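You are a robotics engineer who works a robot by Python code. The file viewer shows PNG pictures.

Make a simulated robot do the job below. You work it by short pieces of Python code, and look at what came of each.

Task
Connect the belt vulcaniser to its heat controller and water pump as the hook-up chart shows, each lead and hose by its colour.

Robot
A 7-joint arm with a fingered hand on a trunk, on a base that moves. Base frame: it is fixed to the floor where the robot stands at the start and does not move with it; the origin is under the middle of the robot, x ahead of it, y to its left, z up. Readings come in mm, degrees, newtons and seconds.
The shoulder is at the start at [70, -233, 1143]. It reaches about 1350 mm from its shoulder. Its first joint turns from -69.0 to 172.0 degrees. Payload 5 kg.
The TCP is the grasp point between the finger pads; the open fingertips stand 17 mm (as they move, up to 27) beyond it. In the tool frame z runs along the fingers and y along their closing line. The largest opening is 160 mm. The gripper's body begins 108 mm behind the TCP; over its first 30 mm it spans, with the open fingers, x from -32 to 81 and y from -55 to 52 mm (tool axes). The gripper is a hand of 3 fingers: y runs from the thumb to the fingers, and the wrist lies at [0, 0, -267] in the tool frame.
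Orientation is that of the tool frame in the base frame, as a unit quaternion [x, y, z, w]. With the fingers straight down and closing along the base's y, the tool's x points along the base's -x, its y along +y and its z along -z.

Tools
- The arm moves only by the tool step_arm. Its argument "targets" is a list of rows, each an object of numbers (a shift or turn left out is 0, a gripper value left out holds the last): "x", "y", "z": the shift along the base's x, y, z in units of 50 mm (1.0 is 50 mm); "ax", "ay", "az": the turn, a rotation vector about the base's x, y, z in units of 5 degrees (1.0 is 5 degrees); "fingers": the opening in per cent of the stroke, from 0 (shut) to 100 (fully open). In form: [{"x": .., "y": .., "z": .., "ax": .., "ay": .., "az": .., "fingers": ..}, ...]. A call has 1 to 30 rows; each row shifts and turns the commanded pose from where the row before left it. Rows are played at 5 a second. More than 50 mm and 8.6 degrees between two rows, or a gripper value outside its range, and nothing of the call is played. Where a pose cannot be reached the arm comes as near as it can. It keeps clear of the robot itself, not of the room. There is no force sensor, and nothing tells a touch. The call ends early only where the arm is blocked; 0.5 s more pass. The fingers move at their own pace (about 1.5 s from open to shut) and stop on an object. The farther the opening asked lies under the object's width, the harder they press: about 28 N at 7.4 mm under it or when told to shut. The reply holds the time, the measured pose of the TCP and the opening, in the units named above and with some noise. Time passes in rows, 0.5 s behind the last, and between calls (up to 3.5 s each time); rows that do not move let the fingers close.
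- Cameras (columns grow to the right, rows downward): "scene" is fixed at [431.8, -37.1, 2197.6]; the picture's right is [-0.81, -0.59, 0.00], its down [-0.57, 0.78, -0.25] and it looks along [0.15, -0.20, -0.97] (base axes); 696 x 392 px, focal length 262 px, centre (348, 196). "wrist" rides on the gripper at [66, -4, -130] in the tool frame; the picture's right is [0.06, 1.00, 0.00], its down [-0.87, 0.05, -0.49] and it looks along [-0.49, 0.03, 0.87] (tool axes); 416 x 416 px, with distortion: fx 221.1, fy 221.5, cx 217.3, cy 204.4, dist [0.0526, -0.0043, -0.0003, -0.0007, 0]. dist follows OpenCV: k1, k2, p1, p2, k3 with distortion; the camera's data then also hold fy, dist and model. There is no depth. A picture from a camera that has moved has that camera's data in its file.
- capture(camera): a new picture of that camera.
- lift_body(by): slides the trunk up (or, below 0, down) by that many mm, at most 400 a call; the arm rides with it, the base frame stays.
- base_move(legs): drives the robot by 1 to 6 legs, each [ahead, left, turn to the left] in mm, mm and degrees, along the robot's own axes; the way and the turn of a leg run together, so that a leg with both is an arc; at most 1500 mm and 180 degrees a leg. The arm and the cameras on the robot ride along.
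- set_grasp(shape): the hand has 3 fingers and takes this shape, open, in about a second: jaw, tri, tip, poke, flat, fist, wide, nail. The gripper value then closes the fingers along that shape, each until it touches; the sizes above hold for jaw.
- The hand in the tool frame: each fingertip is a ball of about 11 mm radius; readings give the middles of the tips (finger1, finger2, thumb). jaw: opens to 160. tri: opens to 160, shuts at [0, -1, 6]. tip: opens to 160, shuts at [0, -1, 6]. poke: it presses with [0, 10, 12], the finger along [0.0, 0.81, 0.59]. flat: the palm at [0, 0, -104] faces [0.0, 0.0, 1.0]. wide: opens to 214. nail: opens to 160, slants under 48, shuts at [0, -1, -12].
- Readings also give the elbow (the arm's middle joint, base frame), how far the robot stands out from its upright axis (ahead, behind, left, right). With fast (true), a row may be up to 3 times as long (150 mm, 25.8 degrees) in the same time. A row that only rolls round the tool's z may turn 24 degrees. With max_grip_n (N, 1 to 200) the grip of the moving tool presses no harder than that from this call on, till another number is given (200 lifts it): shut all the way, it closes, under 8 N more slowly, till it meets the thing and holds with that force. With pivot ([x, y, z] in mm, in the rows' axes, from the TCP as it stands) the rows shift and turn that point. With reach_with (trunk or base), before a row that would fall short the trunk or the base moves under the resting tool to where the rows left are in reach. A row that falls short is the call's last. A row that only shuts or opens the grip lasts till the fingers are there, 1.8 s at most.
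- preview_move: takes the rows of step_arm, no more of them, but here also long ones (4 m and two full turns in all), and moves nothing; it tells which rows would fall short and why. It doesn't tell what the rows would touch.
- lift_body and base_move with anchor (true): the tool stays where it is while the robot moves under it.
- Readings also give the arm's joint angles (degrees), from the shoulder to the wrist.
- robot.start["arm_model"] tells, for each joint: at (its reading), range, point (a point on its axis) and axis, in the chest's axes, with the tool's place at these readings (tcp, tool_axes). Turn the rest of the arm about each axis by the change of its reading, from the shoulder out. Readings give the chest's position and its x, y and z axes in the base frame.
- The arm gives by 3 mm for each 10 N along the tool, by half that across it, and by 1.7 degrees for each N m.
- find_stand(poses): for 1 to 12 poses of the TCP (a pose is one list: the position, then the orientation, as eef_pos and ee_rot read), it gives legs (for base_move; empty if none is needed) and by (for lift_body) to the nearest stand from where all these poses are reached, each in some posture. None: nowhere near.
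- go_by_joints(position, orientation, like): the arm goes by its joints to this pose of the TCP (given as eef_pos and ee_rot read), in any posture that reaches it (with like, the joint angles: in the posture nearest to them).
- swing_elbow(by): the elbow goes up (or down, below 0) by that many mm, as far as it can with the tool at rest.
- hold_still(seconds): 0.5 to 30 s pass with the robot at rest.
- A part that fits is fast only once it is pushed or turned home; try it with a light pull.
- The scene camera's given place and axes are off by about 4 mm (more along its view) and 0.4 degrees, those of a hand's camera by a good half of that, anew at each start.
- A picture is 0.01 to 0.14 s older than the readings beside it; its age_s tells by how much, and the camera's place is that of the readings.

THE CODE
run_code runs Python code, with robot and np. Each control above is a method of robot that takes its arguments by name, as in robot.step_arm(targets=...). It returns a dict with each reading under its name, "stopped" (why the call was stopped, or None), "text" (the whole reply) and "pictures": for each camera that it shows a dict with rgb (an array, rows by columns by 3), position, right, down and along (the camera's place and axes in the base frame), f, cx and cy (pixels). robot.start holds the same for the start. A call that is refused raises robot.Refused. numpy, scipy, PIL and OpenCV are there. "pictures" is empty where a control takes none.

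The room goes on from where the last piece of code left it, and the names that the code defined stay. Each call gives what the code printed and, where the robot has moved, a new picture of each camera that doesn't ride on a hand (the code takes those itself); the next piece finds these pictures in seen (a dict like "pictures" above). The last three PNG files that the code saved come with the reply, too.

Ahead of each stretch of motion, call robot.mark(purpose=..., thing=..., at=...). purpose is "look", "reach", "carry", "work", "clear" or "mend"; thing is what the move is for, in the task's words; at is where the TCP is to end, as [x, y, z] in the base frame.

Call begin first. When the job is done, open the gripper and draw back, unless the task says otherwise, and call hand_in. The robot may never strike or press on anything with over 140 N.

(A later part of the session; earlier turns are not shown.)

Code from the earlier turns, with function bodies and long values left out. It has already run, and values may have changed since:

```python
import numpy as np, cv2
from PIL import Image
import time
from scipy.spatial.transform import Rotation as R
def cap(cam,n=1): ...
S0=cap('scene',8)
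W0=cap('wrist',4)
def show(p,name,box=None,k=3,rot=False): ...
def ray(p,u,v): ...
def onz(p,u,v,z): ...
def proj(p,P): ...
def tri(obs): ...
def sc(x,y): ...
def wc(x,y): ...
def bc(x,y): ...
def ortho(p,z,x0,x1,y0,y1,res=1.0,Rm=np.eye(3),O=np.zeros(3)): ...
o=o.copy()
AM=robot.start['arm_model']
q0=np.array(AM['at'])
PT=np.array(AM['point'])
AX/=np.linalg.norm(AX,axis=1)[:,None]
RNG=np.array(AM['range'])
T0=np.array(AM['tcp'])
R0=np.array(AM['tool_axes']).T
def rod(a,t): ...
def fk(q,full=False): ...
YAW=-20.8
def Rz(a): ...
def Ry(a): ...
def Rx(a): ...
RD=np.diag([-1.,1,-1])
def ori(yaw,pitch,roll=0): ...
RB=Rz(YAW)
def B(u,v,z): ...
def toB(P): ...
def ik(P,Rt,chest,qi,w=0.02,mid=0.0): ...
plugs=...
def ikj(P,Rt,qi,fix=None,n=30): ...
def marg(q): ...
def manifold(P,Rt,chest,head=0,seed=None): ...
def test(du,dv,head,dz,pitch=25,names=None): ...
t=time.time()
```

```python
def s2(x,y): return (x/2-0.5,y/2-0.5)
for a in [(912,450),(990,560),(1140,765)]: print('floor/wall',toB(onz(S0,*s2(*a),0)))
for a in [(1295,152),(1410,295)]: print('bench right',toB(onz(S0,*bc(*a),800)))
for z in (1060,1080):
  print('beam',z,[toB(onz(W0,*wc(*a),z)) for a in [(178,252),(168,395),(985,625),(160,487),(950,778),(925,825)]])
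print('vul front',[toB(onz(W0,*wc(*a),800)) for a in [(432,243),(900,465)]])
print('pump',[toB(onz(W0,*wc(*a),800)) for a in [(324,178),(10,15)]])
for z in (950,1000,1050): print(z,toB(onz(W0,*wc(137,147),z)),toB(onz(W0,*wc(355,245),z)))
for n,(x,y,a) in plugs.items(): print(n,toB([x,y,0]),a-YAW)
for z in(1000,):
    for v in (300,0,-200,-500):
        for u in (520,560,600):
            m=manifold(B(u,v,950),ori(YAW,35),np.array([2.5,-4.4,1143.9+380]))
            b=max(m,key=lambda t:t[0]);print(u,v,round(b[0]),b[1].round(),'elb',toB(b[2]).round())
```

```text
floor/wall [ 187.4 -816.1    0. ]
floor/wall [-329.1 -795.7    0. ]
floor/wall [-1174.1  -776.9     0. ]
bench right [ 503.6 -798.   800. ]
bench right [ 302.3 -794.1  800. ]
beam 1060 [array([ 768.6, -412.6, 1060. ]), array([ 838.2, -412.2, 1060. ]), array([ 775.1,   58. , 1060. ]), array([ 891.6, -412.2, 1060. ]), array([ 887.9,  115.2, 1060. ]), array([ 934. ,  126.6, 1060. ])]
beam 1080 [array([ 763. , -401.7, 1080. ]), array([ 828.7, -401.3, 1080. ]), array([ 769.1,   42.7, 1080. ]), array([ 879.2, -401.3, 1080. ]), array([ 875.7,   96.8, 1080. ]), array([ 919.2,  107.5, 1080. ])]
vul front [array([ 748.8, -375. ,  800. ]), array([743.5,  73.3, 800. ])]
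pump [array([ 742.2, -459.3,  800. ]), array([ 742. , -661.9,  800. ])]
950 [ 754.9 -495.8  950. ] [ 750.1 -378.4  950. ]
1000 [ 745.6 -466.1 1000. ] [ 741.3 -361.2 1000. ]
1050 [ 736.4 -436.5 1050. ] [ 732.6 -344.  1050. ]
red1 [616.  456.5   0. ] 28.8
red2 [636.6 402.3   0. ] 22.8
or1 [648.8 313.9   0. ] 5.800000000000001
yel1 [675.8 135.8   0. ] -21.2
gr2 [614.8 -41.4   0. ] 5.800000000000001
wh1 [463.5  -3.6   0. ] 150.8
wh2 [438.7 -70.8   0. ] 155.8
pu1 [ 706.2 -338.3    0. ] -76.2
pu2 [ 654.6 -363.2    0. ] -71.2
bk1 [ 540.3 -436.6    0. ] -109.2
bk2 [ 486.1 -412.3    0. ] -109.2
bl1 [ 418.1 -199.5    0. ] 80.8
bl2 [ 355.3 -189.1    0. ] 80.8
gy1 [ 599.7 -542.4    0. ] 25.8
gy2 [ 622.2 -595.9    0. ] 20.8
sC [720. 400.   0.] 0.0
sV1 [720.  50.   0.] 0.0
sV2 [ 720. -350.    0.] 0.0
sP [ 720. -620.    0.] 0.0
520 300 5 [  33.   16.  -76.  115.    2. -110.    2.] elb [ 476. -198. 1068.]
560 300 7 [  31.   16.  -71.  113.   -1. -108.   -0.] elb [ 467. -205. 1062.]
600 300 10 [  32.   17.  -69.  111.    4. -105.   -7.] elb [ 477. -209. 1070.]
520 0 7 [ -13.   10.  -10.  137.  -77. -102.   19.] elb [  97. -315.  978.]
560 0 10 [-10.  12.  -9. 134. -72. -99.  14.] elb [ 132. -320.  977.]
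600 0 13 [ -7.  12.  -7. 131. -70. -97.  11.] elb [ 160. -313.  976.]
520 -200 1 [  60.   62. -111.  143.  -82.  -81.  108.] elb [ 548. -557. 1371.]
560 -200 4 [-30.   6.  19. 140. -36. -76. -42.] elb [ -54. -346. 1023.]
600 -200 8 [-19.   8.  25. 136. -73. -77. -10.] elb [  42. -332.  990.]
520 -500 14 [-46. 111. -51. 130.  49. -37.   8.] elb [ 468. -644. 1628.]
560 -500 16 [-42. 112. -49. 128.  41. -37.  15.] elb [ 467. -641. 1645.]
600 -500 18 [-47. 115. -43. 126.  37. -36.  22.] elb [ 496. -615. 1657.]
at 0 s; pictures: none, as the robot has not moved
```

```python
poses=[]
for n,(x,y,a) in plugs.items():
    if n[0]!='s': poses.append((n,[x,y,810],ori(a,25)))
for v in (380,180,50,-150,-350,-600):
    poses.append(('s%d'%v,B(715,v,900),ori(YAW,25)))
    poses.append(('l%d'%v,B(600,v,920),ori(YAW,25)))
def score(du,dv,head,dz,verbose=False):
    ch=B(du,dv,1143.9+dz);res=[]
    for n,P,Rt in poses:
        m=manifold(P,Rt,ch,head)
        m=[t for t in m if toB(t[2])[1]>-700 and t[2][2]>980]
        if not m: res.append((n,-50,0));continue
        b=max(m,key=lambda t:t[0]);res.append((n,round(b[0]),sum(t[0]>0 for t in m)))
        if verbose: print(n,round(b[0]),b[1].round(),'elb',toB(b[2]).round(),sum(t[0]>0 for t in m))
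    return res
for du in (0,-100,-200):
  for dv in (0,150):
    for head in (0,-20):
      for dz in (250,380):
        r=score(du,dv,head,dz)
        r2=sorted(r,key=lambda t:t[1])[:4]
        print(du,dv,head,dz,r2,round(np.mean([t[1] for t in r]),1),round(np.mean([t[2] for t in r]),1))
```

```text
0 0 0 250 [('bk1', -7, np.int64(0)), ('bk2', 0, np.int64(1)), ('bl2', 0, np.int64(2)), ('l-150', 1, np.int64(6))] 14.3 7.0
0 0 0 380 [('bk1', 1, np.int64(2)), ('bk2', 5, np.int64(11)), ('l380', 12, np.int64(18)), ('l-150', 12, np.int64(11))] 21.7 14.3
0 0 -20 250 [('red1', -41, np.int64(0)), ('l-350', -7, np.int64(0)), ('bk1', -5, np.int64(0)), ('bk2', 0, np.int64(1))] 9.8 4.2
0 0 -20 380 [('bk2', 2, np.int64(7)), ('bk1', 3, np.int64(8)), ('s380', 11, np.int64(29)), ('red1', 12, np.int64(21))] 19.9 13.9
0 150 0 250 [('l50', 2, np.int64(4)), ('l-150', 3, np.int64(25)), ('bl2', 8, np.int64(24)), ('l180', 8, np.int64(4))] 17.6 15.3
0 150 0 380 [('l50', 13, np.int64(8)), ('l-150', 13, np.int64(22)), ('bk2', 15, np.int64(15)), ('l380', 15, np.int64(6))] 27.0 18.1
0 150 -20 250 [('bk2', 6, np.int64(3)), ('bk1', 8, np.int64(3)), ('bl2', 10, np.int64(21)), ('l-150', 10, np.int64(9))] 21.2 11.4
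0 150 -20 380 [('bk2', 12, np.int64(6)), ('l380', 15, np.int64(19)), ('bk1', 16, np.int64(7)), ('l180', 19, np.int64(7))] 28.9 17.5
-100 0 0 250 [('bk2', -6, np.int64(0)), ('bk1', 1, np.int64(1)), ('bl2', 7, np.int64(4)), ('pu1', 10, np.int64(5))] 20.6 8.7
-100 0 0 380 [('bk2', 0, np.int64(2)), ('bk1', 6, np.int64(7)), ('gy2', 7, np.int64(2)), ('gy1', 10, np.int64(3))] 24.1 15.4
-100 0 -20 250 [('or1', -33, np.int64(0)), ('l-600', -8, np.int64(0)), ('bk2', -4, np.int64(0)), ('bk1', 2, np.int64(2))] 13.8 7.0
-100 0 -20 380 [('bk2', 2, np.int64(6)), ('bk1', 4, np.int64(11)), ('s380', 9, np.int64(24)), ('red1', 10, np.int64(18))] 22.9 18.6
-100 150 0 250 [('bk2', 5, np.int64(9)), ('bk1', 7, np.int64(9)), ('l50', 13, np.int64(7)), ('bl2', 14, np.int64(25))] 23.3 14.7
-100 150 0 380 [('bk2', 17, np.int64(13)), ('l380', 20, np.int64(6)), ('bk1', 21, np.int64(13)), ('l50', 22, np.int64(11))] 32.1 18.8
-100 150 -20 250 [('bk2', 9, np.int64(3)), ('bk1', 10, np.int64(4)), ('pu1', 16, np.int64(6)), ('pu2', 17, np.int64(7))] 25.3 11.4
-100 150 -20 380 [('bk1', 15, np.int64(7)), ('bk2', 15, np.int64(6)), ('l380', 19, np.int64(19)), ('s380', 20, np.int64(33))] 31.9 23.7
-200 0 0 250 [('bk2', 1, np.int64(3)), ('bk1', 7, np.int64(4)), ('pu1', 13, np.int64(6)), ('pu2', 13, np.int64(6))] 24.6 11.6
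-200 0 0 380 [('bk2', 7, np.int64(6)), ('bk1', 12, np.int64(7)), ('pu1', 20, np.int64(28)), ('pu2', 21, np.int64(11))] 32.5 23.6
-200 0 -20 250 [('bk2', 4, np.int64(3)), ('s380', 5, np.int64(21)), ('l-600', 5, np.int64(1)), ('red1', 7, np.int64(19))] 20.0 10.8
-200 0 -20 380 [('bk2', 4, np.int64(10)), ('s380', 4, np.int64(14)), ('red1', 5, np.int64(14)), ('bk1', 7, np.int64(14))] 25.6 22.9
-200 150 0 250 [('bk2', 8, np.int64(6)), ('bk1', 10, np.int64(6)), ('pu1', 18, np.int64(9)), ('pu2', 19, np.int64(11))] 27.9 14.7
-200 150 0 380 [('s-600', -6, np.int64(0)), ('bk2', 19, np.int64(10)), ('bk1', 20, np.int64(11)), ('l380', 23, np.int64(9))] 34.3 25.1
-200 150 -20 250 [('bk1', 11, np.int64(4)), ('bk2', 11, np.int64(4)), ('pu1', 16, np.int64(7)), ('l380', 18, np.int64(9))] 27.3 13.9
-200 150 -20 380 [('bk2', 15, np.int64(7)), ('bk1', 17, np.int64(8)), ('l380', 20, np.int64(37)), ('s380', 21, np.int64(29))] 33.4 25.0
at 0 s; pictures: none, as the robot has not moved
```

```python
r=score(-150,150,-10,380,True)
ch=B(-150,150,1143.9+380)
for nm,P,Rt in [('look',B(600,-200,930),ori(YAW,35)),('red',[738,208,810],ori(8,25)),('s380',B(715,380,900),ori(YAW,25)),('s-600',B(715,-600,900),ori(YAW,25)),('pu1',[540,-567,810],ori(-97,25))]:
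    print(nm)
    m=manifold(P,Rt,ch,-10)
    for t in sorted([t for t in m if t[0]>0],key=lambda t:t[2][2])[::2]: print('  ',round(t[0]),t[1].round(),toB(t[2]).round())
```

```text
red1 33 [ 61.  11. -93.  77. -51. -42.  32.] elb [ 450.  -41. 1251.] 28
red2 36 [  69.   13. -107.   80.  -48.  -36.   47.] elb [ 483.  -53. 1321.] 29
or1 36 [ 27.  13. -42.  85. -44. -76.   0.] elb [ 254. -107. 1048.] 31
yel1 31 [ 18.  10. -34.  88.  50. -84. -76.] elb [ 169. -102. 1005.] 37
gr2 41 [ 52.  55. -88. 103. -41. -43.  33.] elb [ 317. -439. 1310.] 23
wh1 28 [  73.   47. -114.   94.  -56.   11.  -94.] elb [ 412. -367. 1394.] 10
wh2 26 [  73.   52. -115.   96.  -58.   10. -103.] elb [ 384. -409. 1402.] 9
pu1 26 [ 19.  27.   4.  74. -58. -89.  43.] elb [ 201. -284. 1069.] 38
pu2 26 [ 11.  23.  -3.  83.  56. -89. -65.] elb [ 134. -256. 1027.] 38
bk1 19 [  80.   58. -127.   83.  -65.  -14.  149.] elb [ 351. -458. 1448.] 9
bk2 17 [  80.   60. -129.   92.  -65.  -17.  155.] elb [ 337. -472. 1454.] 8
bl1 37 [  6.  74. -43. 107. -44.  -5. -57.] elb [ 104. -577. 1351.] 19
bl2 32 [-19.  68. -16. 112. -50. -11. -61.] elb [  19. -576. 1305.] 20
gy1 62 [ 41.  80. -85.  76. -22.  10. -16.] elb [ 150. -582. 1430.] 32
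gy2 61 [ 42.  78. -86.  68. -23.  13. -14.] elb [ 163. -575. 1419.] 36
s380 26 [  85.    5. -121.   76.  -55.  -22.   83.] elb [ 511.   23. 1458.] 35
l380 21 [  90.    3. -126.   92.  -59.  -26.  100.] elb [ 511.   42. 1504.] 9
s180 31 [  83.   27. -116.   91.  -53.  -31.   72.] elb [ 501. -189. 1445.] 35
l180 24 [  85.   28. -119.  107.  -60.  -38.   87.] elb [ 502. -193. 1463.] 9
s50 32 [  76.   42. -107.   96.  -52.  -35.   59.] elb [ 443. -325. 1413.] 35
l50 29 [  81.   44. -115.  112.  -55.  -41.   72.] elb [ 441. -341. 1445.] 12
s-150 41 [  73.   60. -104.   98.  -43.  -29.   40.] elb [ 340. -463. 1427.] 35
l-150 31 [ 54.  67. -82. 113. -51. -40.  41.] elb [ 256. -519. 1387.] 17
s-350 47 [ 67.  72. -98.  91. -37. -18.  23.] elb [ 244. -539. 1441.] 36
l-350 39 [ 12.  78. -37. 105. -44. -28.  18.] elb [ 118. -586. 1397.] 22
s-600 51 [ 62.  77. -95.  69. -33.   3.   7.] elb [ 200. -564. 1449.] 36
l-600 15 [-51. 102.  -2.  86. -14.   2.  20.] elb [ 171. -581. 1571.] 10
look
   9 [  6.  -1.  41. 113. -75. -77. -43.] [ 48. -58. 970.]
   13 [  8.  -6.  45. 114. -71. -79. -52.] [ 58. -16. 973.]
   14 [  9.  -9.  47. 114. -66. -81. -62.] [ 63.  15. 978.]
   10 [ 10. -13.  49. 115. -51. -82. -79.] [ 61.  56. 985.]
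   7 [ 10. -16.  48. 116. -34. -83. -96.] [ 57.  81. 990.]
   13 [ -2.  17.  24. 114. -71. -68. -22.] [  11. -234.  992.]
   5 [  10.  -18.   44.  117.   -7.  -83. -120.] [ 54. 103. 996.]
   5 [  11.  -18.   42.  117.   10.  -83. -136.] [ 60. 111. 999.]
   20 [ -5.  31.  13. 114. -64. -61. -10.] [  10. -354. 1047.]
   28 [ -5.  45.   0. 115. -56. -55.  -0.] [  34. -454. 1129.]
   29 [ -1.  58. -14. 115. -47. -51.   9.] [  76. -519. 1219.]
   29 [  3.  63. -23. 115. -43. -49.  13.] [  98. -538. 1260.]
   28 [ 14.  70. -40. 116. -38. -47.  18.] [ 136. -556. 1323.]
   28 [ 28.  73. -59. 116. -34. -46.  22.] [ 165. -560. 1366.]
   28 [ 43.  75. -77. 116. -30. -45.  25.] [ 189. -560. 1400.]
   28 [ 58.  75. -95. 116. -28. -44.  28.] [ 211. -556. 1429.]
   28 [  73.   74. -113.  116.  -24.  -43.   31.] [ 235. -548. 1460.]
   16 [  88.   71. -131.  116.  -20.  -42.   35.] [ 264. -533. 1496.]
red
   15 [ 16.  -8. -31.  81.  16. -75. -91.] [ 125.   68. 1004.]
   13 [  16.  -10.  -30.   81.   23.  -74. -100.] [ 114.   87. 1005.]
   20 [ 20.  -3. -35.  82.  -7. -75. -64.] [ 165.   23. 1009.]
   22 [ 21.  -1. -37.  81. -15. -75. -55.] [ 181.   11. 1014.]
   24 [ 23.   1. -38.  81. -22. -74. -46.] [ 199.   -0. 1020.]
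   25 [ 25.   2. -40.  80. -29. -73. -37.] [ 219.  -11. 1029.]
   28 [ 30.   5. -47.  79. -41. -69. -19.] [ 266.  -30. 1055.]
   32 [ 38.   9. -57.  78. -49. -63.  -2.] [ 321.  -47. 1095.]
   32 [ 42.  10. -63.  77. -52. -59.   6.] [ 350.  -53. 1121.]
   31 [ 51.  11. -78.  77. -53. -50.  20.] [ 404.  -55. 1182.]
   33 [ 61.  11. -93.  77. -51. -42.  32.] [ 450.  -41. 1251.]
   31 [  70.    8. -109.   78.  -46.  -33.   44.] [ 482.  -10. 1325.]
   23 [  79.    3. -124.   79.  -40.  -26.   56.] [ 497.   39. 1397.]
   8 [  86.   -4. -139.   80.  -32.  -19.   68.] [ 493.  103. 1462.]
s380
   23 [ 29.  -0. -38.  81.  17. -87. -59.] [ 246.   18. 1048.]
   23 [ 29.   0. -37.  81.   9. -87. -51.] [ 249.   12. 1049.]
   24 [ 29.   1. -37.  81.  -0. -87. -43.] [ 252.    7. 1050.]
   24 [ 30.   1. -36.  81.  -9. -87. -35.] [ 257.    3. 1053.]
   16 [  29.   -7.  -37.   75.   59.  -82. -101.] [ 233.   83. 1056.]
   13 [  29.  -10.  -34.   74.   65.  -80. -110.] [ 226.  106. 1059.]
   10 [  28.  -13.  -30.   73.   70.  -76. -118.] [ 215.  133. 1064.]
   6 [  28.  -17.  -24.   72.   73.  -71. -126.] [ 200.  164. 1070.]
   2 [  27.  -21.  -18.   72.   74.  -66. -132.] [ 184.  197. 1080.]
   25 [ 37.   3. -37.  75. -59. -82.  14.] [ 318.   -5. 1096.]
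   14 [ 42.   6. -44.  73. -70. -76.  31.] [ 357.  -16. 1131.]
   11 [ 46.   7. -51.  72. -73. -71.  39.] [ 380.  -25. 1154.]
   10 [ 54.  10. -65.  72. -74. -60.  51.] [ 425.  -40. 1212.]
   13 [ 63.  11. -81.  73. -71. -49.  60.] [ 464.  -43. 1279.]
   18 [ 72.  11. -97.  74. -66. -37.  69.] [ 493.  -29. 1351.]
   25 [  81.    8. -113.   75.  -59.  -27.   78.] [ 508.    2. 1423.]
   18 [  89.    2. -129.   77.  -51.  -18.   88.] [ 509.   49. 1492.]
   4 [  95.   -5. -143.   78.  -41.  -10.   98.] [ 494.  110. 1549.]
s-600
   31 [  29.   18.   62.   70.  -22.  -84. -121.] [ 267. -215. 1080.]
   31 [  29.   19.   62.   69.  -30.  -84. -113.] [ 262. -227. 1081.]
   30 [  31.   17.   61.   71.   -5.  -85. -138.] [ 277. -199. 1083.]
   26 [  32.   16.   60.   71.    4.  -85. -146.] [ 284. -194. 1085.]
   18 [  33.   16.   60.   71.   13.  -85. -154.] [ 291. -190. 1090.]
   10 [  34.   16.   60.   70.   21.  -84. -162.] [ 299. -187. 1095.]
   17 [ 21.  33.  46.  61. -67. -66. -63.] [ 205. -351. 1110.]
   15 [ 16.  40.  33.  61. -69. -53. -50.] [ 176. -408. 1139.]
   17 [ 13.  48.  19.  62. -67. -40. -39.] [ 154. -461. 1181.]
   22 [ 11.  57.   5.  63. -62. -27. -29.] [ 144. -506. 1234.]
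   28 [ 13.  64. -12.  65. -56. -17. -20.] [ 145. -539. 1292.]
   32 [ 16.  68. -21.  65. -52. -13. -15.] [ 150. -549. 1319.]
   38 [ 24.  72. -39.  67. -46.  -6.  -8.] [ 162. -561. 1365.]
   43 [ 36.  75. -58.  68. -41.  -2.  -2.] [ 175. -566. 1399.]
   47 [ 49.  77. -77.  68. -37.   1.   2.] [ 187. -566. 1426.]
   51 [ 62.  77. -95.  69. -33.   3.   7.] [ 200. -564. 1449.]
   33 [  76.   76. -114.   69.  -28.    5.   11.] [ 215. -560. 1472.]
   14 [  88.   74. -133.   70.  -22.    7.   17.] [ 234. -552. 1497.]
pu1
   24 [ 14.  25.  -2.  79.  13. -91. -20.] [ 163. -266. 1043.]
   24 [ 14.  25.  -0.  80.   4. -91. -12.] [ 161. -269. 1043.]
   24 [ 14.  25.   1.  80.  -5. -91.  -4.] [ 162. -271. 1044.]
   25 [ 17.  24.  -7.  76.  48. -90. -51.] [ 186. -247. 1045.]
   24 [ 14.  26.   2.  79. -14. -91.   3.] [ 164. -272. 1046.]
   6 [ 22.  18.  -4.  69.  78. -83. -85.] [ 227. -188. 1047.]
   24 [ 15.  26.   3.  79. -23. -91.  11.] [ 168. -274. 1048.]
   24 [ 15.  26.   4.  78. -32. -91.  19.] [ 174. -275. 1051.]
   25 [ 17.  27.   5.  75. -50. -90.  35.] [ 190. -280. 1061.]
   18 [ 20.  29.   3.  72. -66. -88.  51.] [ 212. -290. 1078.]
   5 [ 24.  32.  -4.  69. -79. -83.  68.] [ 237. -313. 1105.]
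   2 [ 26.  35. -11.  68. -82. -78.  75.] [ 248. -331. 1125.]
   1 [ 31.  41. -27.  68. -83. -67.  85.] [ 271. -369. 1172.]
   4 [ 38.  47. -44.  68. -80. -56.  92.] [ 296. -396. 1223.]
   8 [ 46.  50. -63.  70. -76. -46.  99.] [ 322. -410. 1274.]
   12 [ 56.  51. -81.  71. -72. -37. 104.] [ 349. -412. 1322.]
   17 [  66.   51. -100.   72.  -67.  -29.  110.] [ 378. -403. 1368.]
   23 [  76.   49. -118.   73.  -61.  -21.  116.] [ 407. -382. 1414.]
   11 [  84.   44. -136.   75.  -54.  -13.  124.] [ 438. -348. 1458.]
at 0 s; pictures: none, as the robot has not moved
```

```python
def st(r):
    global LAST
    LAST=r
    print('t',r['time_s'],'stopped',r['stopped'],'B',toB(r['eef_pos']),'w',r['grip_width'],'q',r['joint angles'],'elbB',toB(r['elbow']).round())
robot.mark(purpose='reach',thing='stand at the bench for the leads and hoses',at=[442,-340,1290])
r=robot.base_move(legs=[[-103,185,-10]]);st(r)
r=robot.lift_body(by=380,anchor=True);st(r)
print(r['text'])
```

```text
t 2.0 stopped None B [ 533.4 -165.3 1291.2] w 159.9 q [-8.7, 146.9, 24.1, 100.2, -83.2, 55.8, 31.4] elbB [ 124. -338. 1611.]
t 8.2 stopped None B [ 534.  -165.1 1289.2] w 159.9 q [-29.7, 129.7, 23.8, 122.5, -61.0, 21.5, 56.6] elbB [ 251. -442. 1830.]
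time_s: 8.2
eef_pos: [440.6, -344.0, 1289.2]
ee_rot: [0.088, 0.996, 0.001, -0.001]
grip_width: 159.9
shape: jaw
fingertips: [[15.1, 89.6, 5.9], [-15.4, 90.1, 6.8], [-0.2, -92.3, 5.2]]
joint angles: [-29.7, 129.7, 23.8, 122.5, -61.0, 21.5, 56.6]
elbow: [77.9, -502.7, 1830.5]
trunk travel left (down, up): [-913.0, 27.0]
robot x, y, heading: [-86.6, 188.6, -9.9]
stands out: [675.0, 280.0, 280.0, 767.0]
chest position: [-82.8, 182.1, 1523.0]
chest axes: [[0.9846, -0.1748, -0.0032], [0.1748, 0.9846, 0.005], [0.0023, -0.0055, 1.0]]
at 8 s; pictures: scene
```

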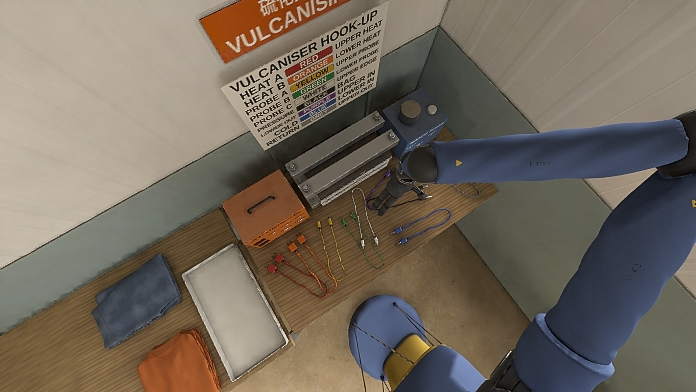

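```python
W1=cap('wrist',4);show(W1,'w.png',rot=True)
S1=cap('scene',6);show(S1,'b.png',(215,80,505,320),5)
def chest():
    return np.array(LAST['chest position']),np.array(LAST['chest axes']).T
def fkw(q):
    c,Rc=chest();p,Rm,pts,axs=fk(q,True);return c+Rc@p,Rc@Rm,c+pts@Rc.T
def postures(P,Rt,seed=None):
    c,Rc=chest();return [(m,q,c+Rc@e) for m,q,e in manifold(Rc.T@(np.array(P)-c),Rc.T@Rt,np.zeros(3),0,seed)]
print(fkw(LAST['joint angles'])[0],LAST['eef_pos'])
for v in (-480,-150,270):
    m=[t for t in postures(B(622,v,957),ori(YAW,50)) if t[0]>0]
    print(v)
    for t in sorted(m,key=lambda t:t[1][2])[:5]: print('  ',round(t[0]),t[1].round(),toB(t[2]).round())
m=postures(B(622,-480,957),ori(YAW,50))
qg=min(m,key=lambda t:abs(t[1][2]+100))[1];qs=np.array(LAST['joint angles'])
for s_ in np.linspace(0,1,11):
    p,Rm,pts=fkw(qs+(qg-qs)*s_);print(toB(p).round(),toB(Rm[:,2]*100).round(),toB(pts[3]).round(),toB(pts[5]).round())
```

```text
[ 439.9 -339.9 1295.1] [440.6, -344.0, 1289.2]
-480
   4 [  96.   92. -143.  104.    7.  -21.    4.] [  77. -622. 1493.]
   12 [  87.   92. -135.  104.    7.  -21.    4.] [  80. -622. 1496.]
   21 [  79.   92. -126.  104.    8.  -21.    4.] [  82. -621. 1498.]
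   29 [  70.   91. -118.  104.    8.  -21.    5.] [  83. -621. 1500.]
   37 [  61.   91. -110.  104.    8.  -21.    5.] [  85. -621. 1501.]
-150
   8 [  87.   65. -139.  120.   11.  -57.   17.] [ 309. -516. 1479.]
   17 [  80.   68. -130.  120.   10.  -57.   14.] [ 287. -529. 1457.]
   24 [  73.   70. -121.  120.    9.  -57.   11.] [ 267. -539. 1438.]
   24 [  65.   71. -112.  120.    8.  -56.    8.] [ 250. -546. 1420.]
   24 [  58.   72. -103.  120.    7.  -56.    6.] [ 235. -551. 1403.]
270
   3 [  96.   -3. -144.  106.  -64.  -50.  128.] [ 506.   84. 1556.]
   10 [  93.    2. -137.  105.  -69.  -54.  123.] [ 519.   37. 1522.]
   11 [  88.    7. -130.  105.  -73.  -58.  119.] [ 524.   -7. 1483.]
   7 [  84.   11. -123.  104.  -77.  -62.  115.] [ 522.  -45. 1441.]
   3 [  78.   15. -115.  104.  -81.  -66.  111.] [ 515.  -77. 1397.]
[ 532. -162. 1295.] [   0.   -0. -100.] [ 255. -446. 1828.] [ 532. -161. 1562.]
[ 560. -228. 1288.] [ 11.   6. -99.] [ 204. -485. 1821.] [ 530. -242. 1553.]
[ 581. -293. 1275.] [ 23.  10. -97.] [ 158. -520. 1804.] [ 520. -319. 1533.]
[ 593. -353. 1253.] [ 34.  13. -93.] [ 117. -551. 1776.] [ 503. -387. 1502.]
[ 600. -405. 1222.] [ 44.  14. -89.] [  84. -577. 1741.] [ 483. -442. 1459.]
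[ 603. -445. 1183.] [ 53.  14. -84.] [  60. -597. 1700.] [ 463. -482. 1407.]
[ 605. -474. 1137.] [ 60.  12. -79.] [  46. -612. 1656.] [ 446. -506. 1348.]
[ 607. -489. 1088.] [ 66.  10. -75.] [  42. -622. 1611.] [ 432. -515. 1288.]
[ 610. -493. 1039.] [ 70.   7. -71.] [  48. -626. 1569.] [ 423. -512. 1229.]
[ 615. -489.  995.] [ 74.   4. -68.] [  63. -625. 1532.] [ 419. -498. 1175.]
[ 622. -480.  957.] [ 77.  -0. -64.] [  86. -621. 1502.] [ 418. -480. 1128.]
at 8 s; pictures: w.png, b.png
```

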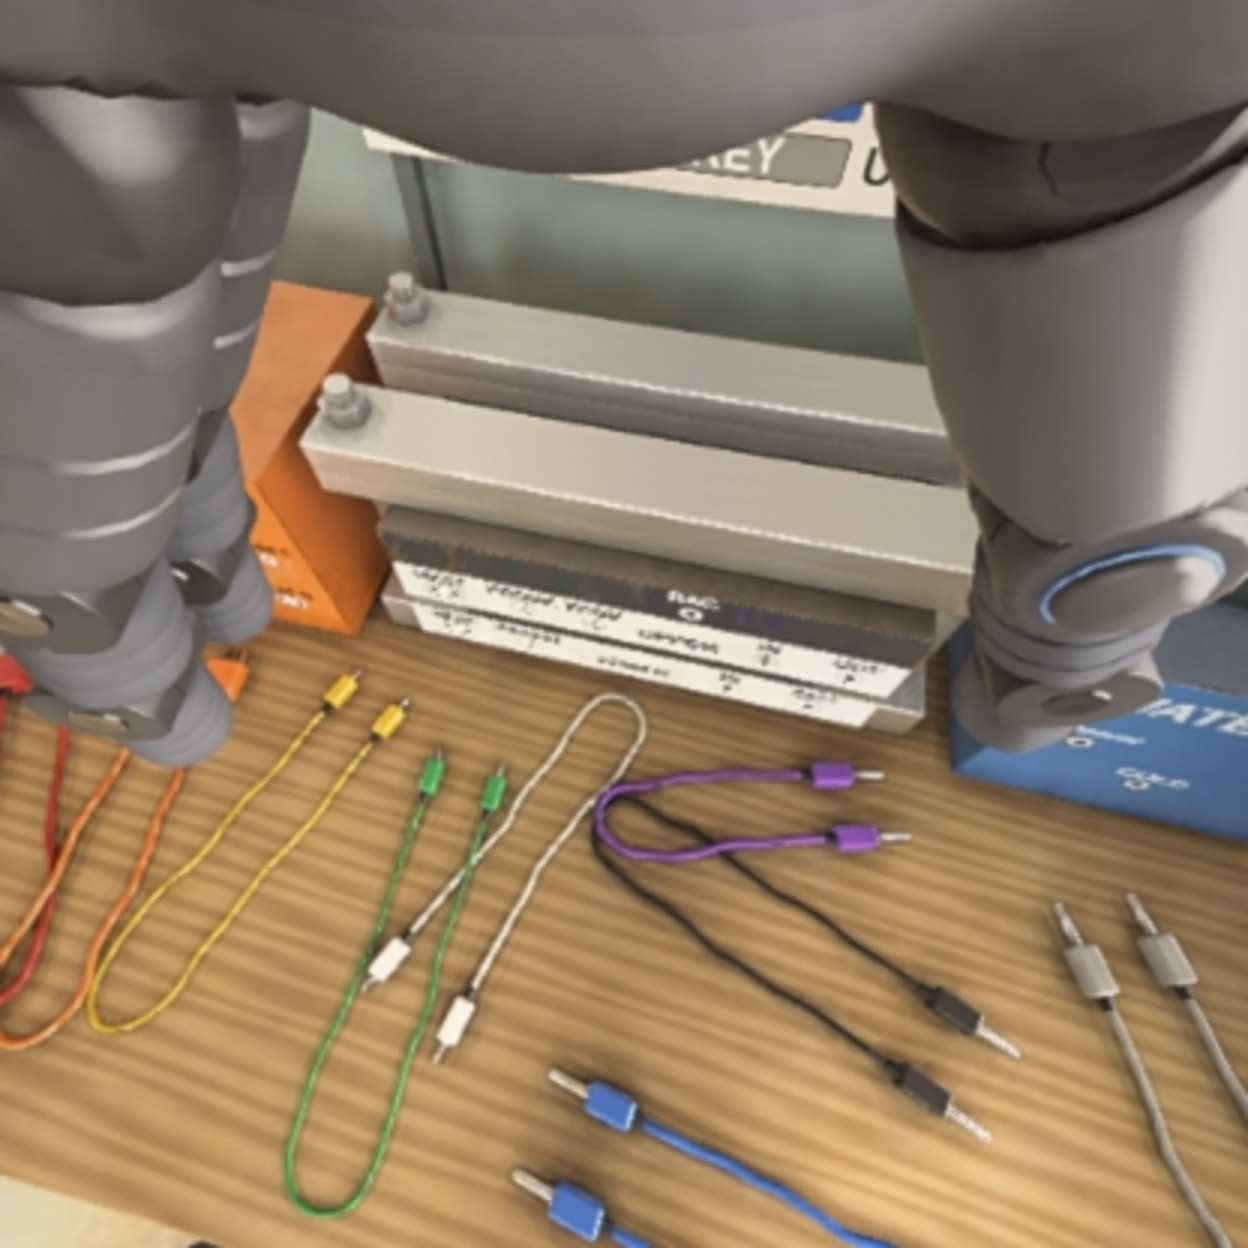

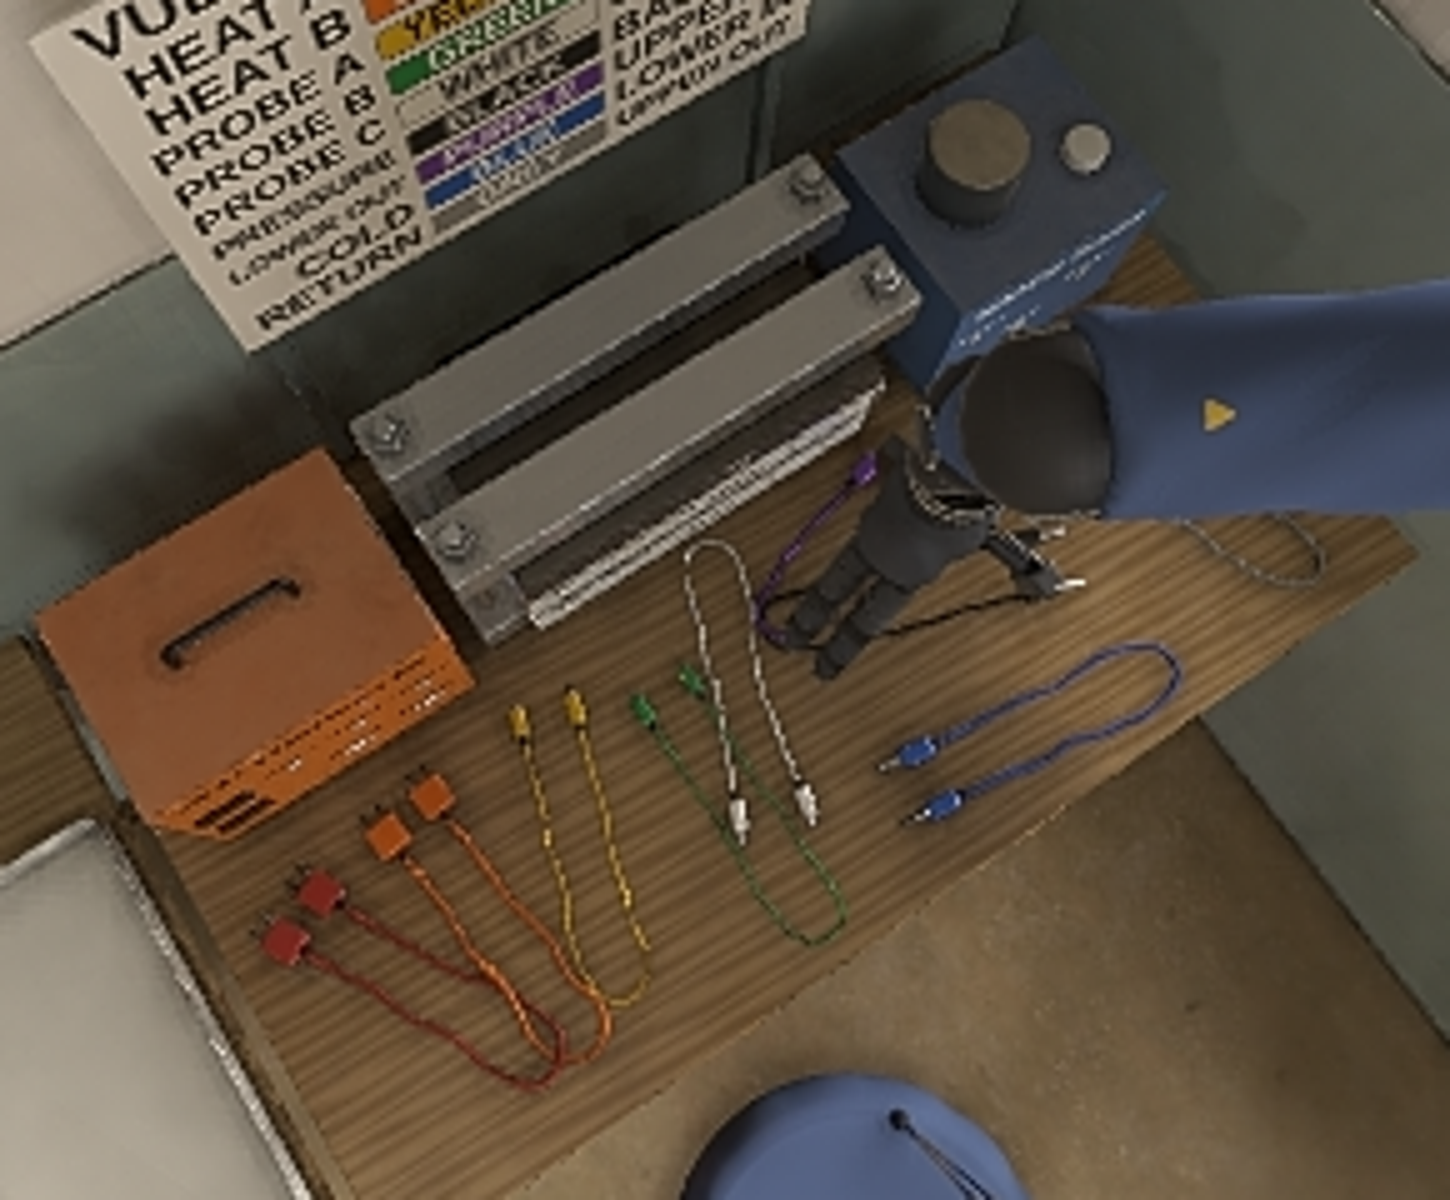

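```python
def quat(Rm): return R.from_matrix(Rm).as_quat().tolist()
P=B(615,-460,945);Rt=ori(YAW,45)
m=postures(P,Rt);qg=min(m,key=lambda t:abs(t[1][2]+103))[1];print(qg)
robot.mark(purpose='look',thing='socket labels of the water pump and the vulcaniser',at=P.tolist())
r=robot.go_by_joints(position=P.tolist(),orientation=quat(Rt),like=qg.tolist());st(r)
L1=cap('wrist',5);show(L1,'w.png',rot=True)
```

```text
[-135.5  179.9 -101.4   97.4   93.6  -88.6  105.3]
t 11.2 stopped None B [ 617.9 -460.7  941.9] w 159.9 q [-47.7, 100.3, -8.1, 105.3, 9.5, -23.1, 15.4] elbB [ 161. -595. 1563.]
at 11 s; pictures: scene, w.png
```

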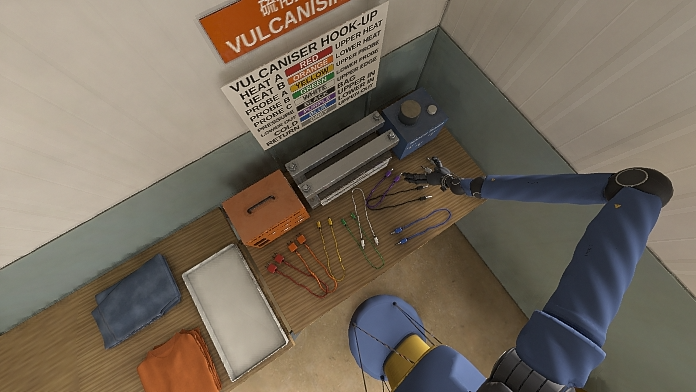

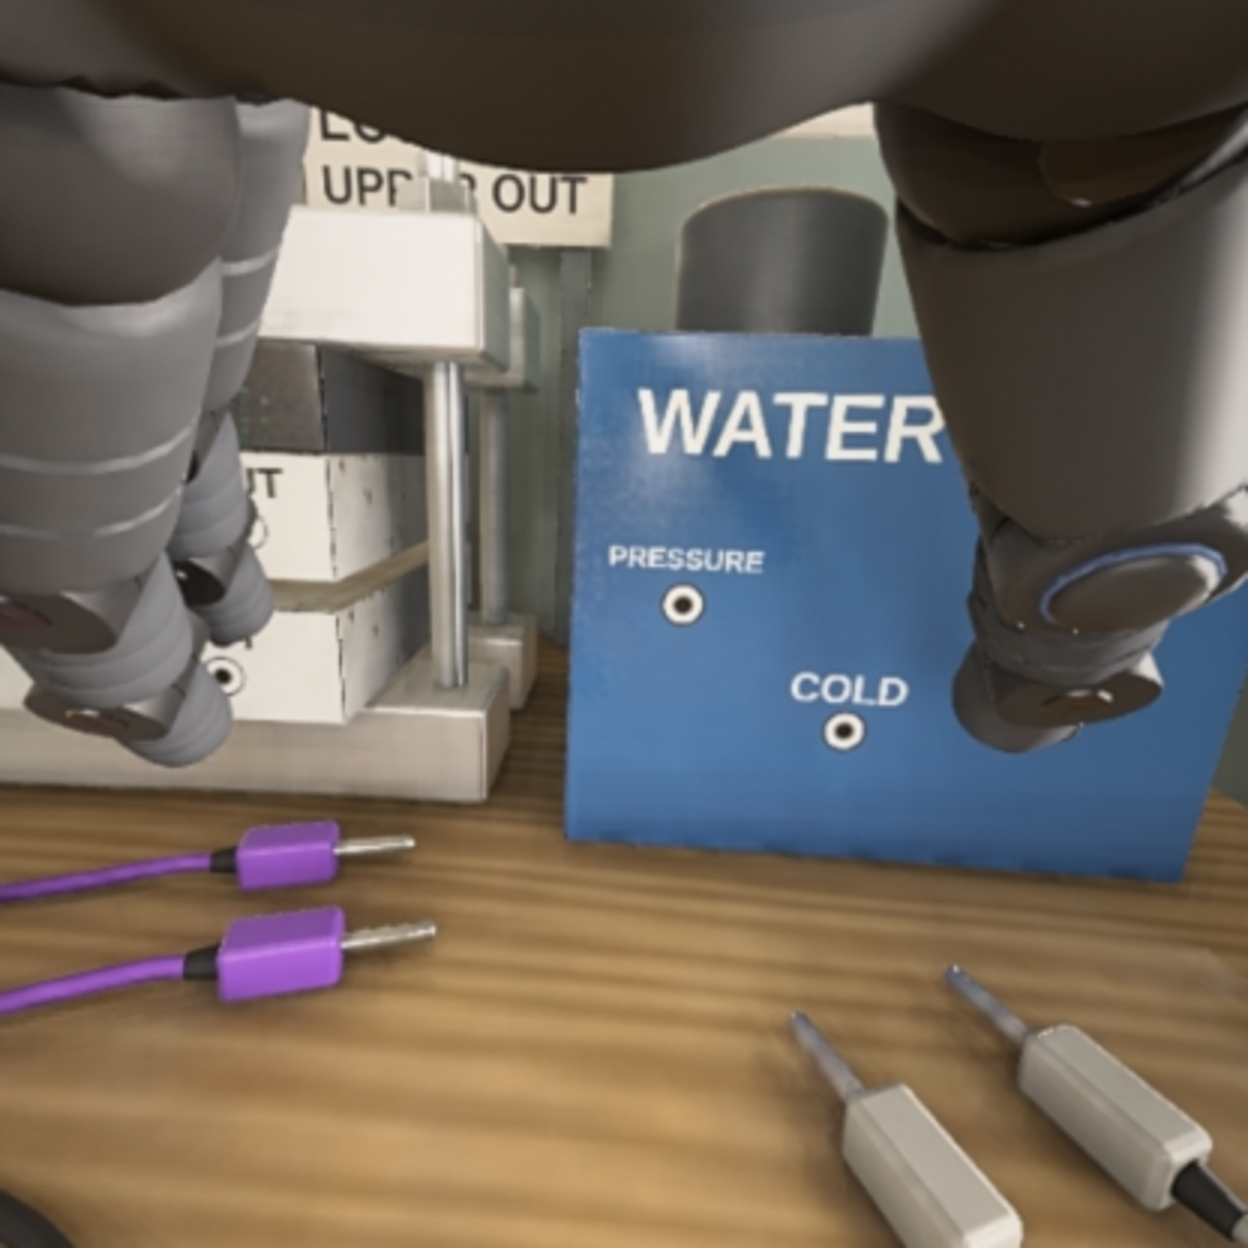

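```python
np.set_printoptions(precision=2,suppress=True,linewidth=170)
ps=[robot.capture(camera='wrist')['pictures']['wrist'] for i in range(5)]
for p in ps: print(p['position'],p['right']*100,p['along']*100,p['age_s'])
print(LAST['eef_pos'],LAST['ee_rot'],P,quat(Rt))
def camT(p): return np.array(p['position'],float),np.array([p['right'],p['down'],p['along']],float).T
for p,pos,q in [(W0,robot.start['eef_pos'],robot.start['ee_rot']),(W1,[440.6, -344.0, 1289.2],[0.088, 0.996, 0.001, -0.001]),(L1,LAST['eef_pos'],LAST['ee_rot'])]:
    Rm=R.from_quat(q).as_matrix();c,Rc=camT(p);print(Rm.T@(c-pos),(Rm.T@Rc).T.ravel()*100)
CP=P.copy();CR=Rt.copy();CG=100
def rows_to(P1,R1,P0=None,R0_=None,step=40,astep=7,g=None,n=None,ease=False):
    P0=CP if P0 is None else P0;R0_=CR if R0_ is None else R0_
    d=np.array(P1)-P0;rv=R.from_matrix(R1@R0_.T).as_rotvec(degrees=True)
    n=n or max(1,int(np.ceil(max(np.linalg.norm(d)/step,np.linalg.norm(rv)/astep)-1e-9)))
    out=[]
    for i in range(n):
        row=dict(x=d[0]/n/50,y=d[1]/n/50,z=d[2]/n/50,ax=rv[0]/n/5,ay=rv[1]/n/5,az=rv[2]/n/5)
        if g is not None: row['fingers']=g
        out.append({k:float(v) for k,v in row.items()})
    return out
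rw=rows_to(B(615,280,945),ori(YAW,40))
print(robot.preview_move(targets=rw)['text'])
```

```text
[ 282.5 -603.9  989.4] [31.31 94.88 -4.17] [ 90.99 -31.23 -27.3 ] 0.02
[ 282.5 -603.9  989.4] [31.31 94.88 -4.17] [ 90.99 -31.23 -27.3 ] 0.02
[ 282.5 -603.9  989.4] [31.31 94.88 -4.17] [ 90.99 -31.23 -27.3 ] 0.02
[ 282.5 -603.9  989.4] [31.31 94.88 -4.17] [ 90.99 -31.23 -27.3 ] 0.02
[ 282.5 -603.9  989.4] [31.31 94.88 -4.17] [ 90.99 -31.23 -27.3 ] 0.02
[414.0, -650.1, 941.9] [0.167, 0.909, -0.068, 0.375] [ 411.57 -648.41  945.  ] [0.1667779435234244, 0.9087015506465097, -0.06908168611209649, 0.37639650642724626]
[  66.6   -6.5 -129.5] [  6.18  99.81  -0.03 -86.88   5.37 -49.23 -49.14   3.07  87.04]
[  64.97   -3.86 -132.17] [  6.32  99.8   -0.04 -86.91   5.48 -49.18 -49.08   3.14  87.07]
[  65.35   -3.39 -131.91] [  6.17  99.81  -0.02 -86.98   5.37 -49.05 -48.96   3.04  87.14]
every row is in reach
fingertips at the last pose, as now bent (base frame): [[699.0, 130.0, 931.0], [720.0, 122.0, 950.0], [644.0, -44.0, 941.0]]
at 11 s; pictures: scene
```

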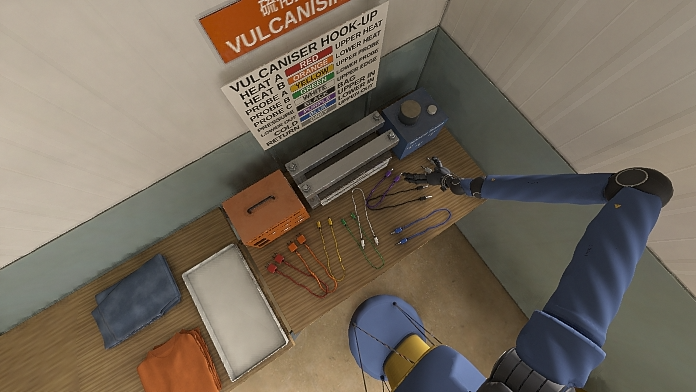

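```python
LOG=[]
def play(rows,**kw):
    global CP,CR,CG
    for i in range(0,len(rows),30):
        ch=rows[i:i+30]
        r=robot.step_arm(targets=ch,**kw)
        for w in ch:
            CP=CP+50*np.array([w.get('x',0),w.get('y',0),w.get('z',0)])
            CR=R.from_rotvec(5*np.array([w.get('ax',0),w.get('ay',0),w.get('az',0)]),degrees=True).as_matrix()@CR
            CG=w.get('fingers',CG)
        st(r)
        Rm=R.from_quat(r['ee_rot']).as_matrix()
        print('   err B',toB(np.array(r['eef_pos'])-CP),'rot',toB(R.from_matrix(Rm@CR.T).as_rotvec(degrees=True)),'chest',r['chest position'])
        if r['stopped']: print(r['text']);break
    return r
def snap(n=4):
    p=cap('wrist',n);p['cp']=CP.copy();p['cr']=CR.copy();p['pos']=np.array(LAST['eef_pos']);p['R']=R.from_quat(LAST['ee_rot']).as_matrix();p['r']=LAST
    c,Rc=camT(p);print('   cam in tool(meas)',p['R'].T@(c-p['pos']),' (cmd)',CR.T@(c-CP))
    LOG.append(p);return p
robot.mark(purpose='look',thing='socket labels of the vulcaniser',at=B(615,-20,945).tolist())
r=play(rows_to(B(615,-250,945),ori(YAW,43)));print(r['pictures'].keys())
L2=snap();show(L2,'w1.png',rot=True)
r=play(rows_to(B(615,-20,945),ori(YAW,41)))
L3=snap();show(L3,'w2.png',rot=True)
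```

```text
t 14.6 stopped None B [ 614.52 -251.68  946.1 ] w 159.9 q [-8.5, 66.6, -16.5, 117.3, -24.2, -47.3, -0.2] elbB [  58. -571. 1288.]
   err B [-0.48 -1.68  1.1 ] rot [-0.12  0.18 -0.03] chest [-84.9, 182.4, 1523.2]
dict_keys([])
   cam in tool(meas) [  66.81   -3.82 -129.67]  (cmd) [  66.     -5.32 -131.01]
t 16.2 stopped None B [614.92 -22.08 944.6 ] w 159.9 q [9.1, 43.8, -28.3, 119.6, -35.5, -71.4, -0.3] elbB [ 129. -421. 1115.]
   err B [-0.08 -2.08 -0.4 ] rot [ 0.12 -0.31 -0.09] chest [-83.2, 184.1, 1522.8]
   cam in tool(meas) [  66.25   -3.33 -129.85]  (cmd) [  67.28   -5.3  -129.24]
at 16 s; pictures: scene, w1.png, w2.png
```

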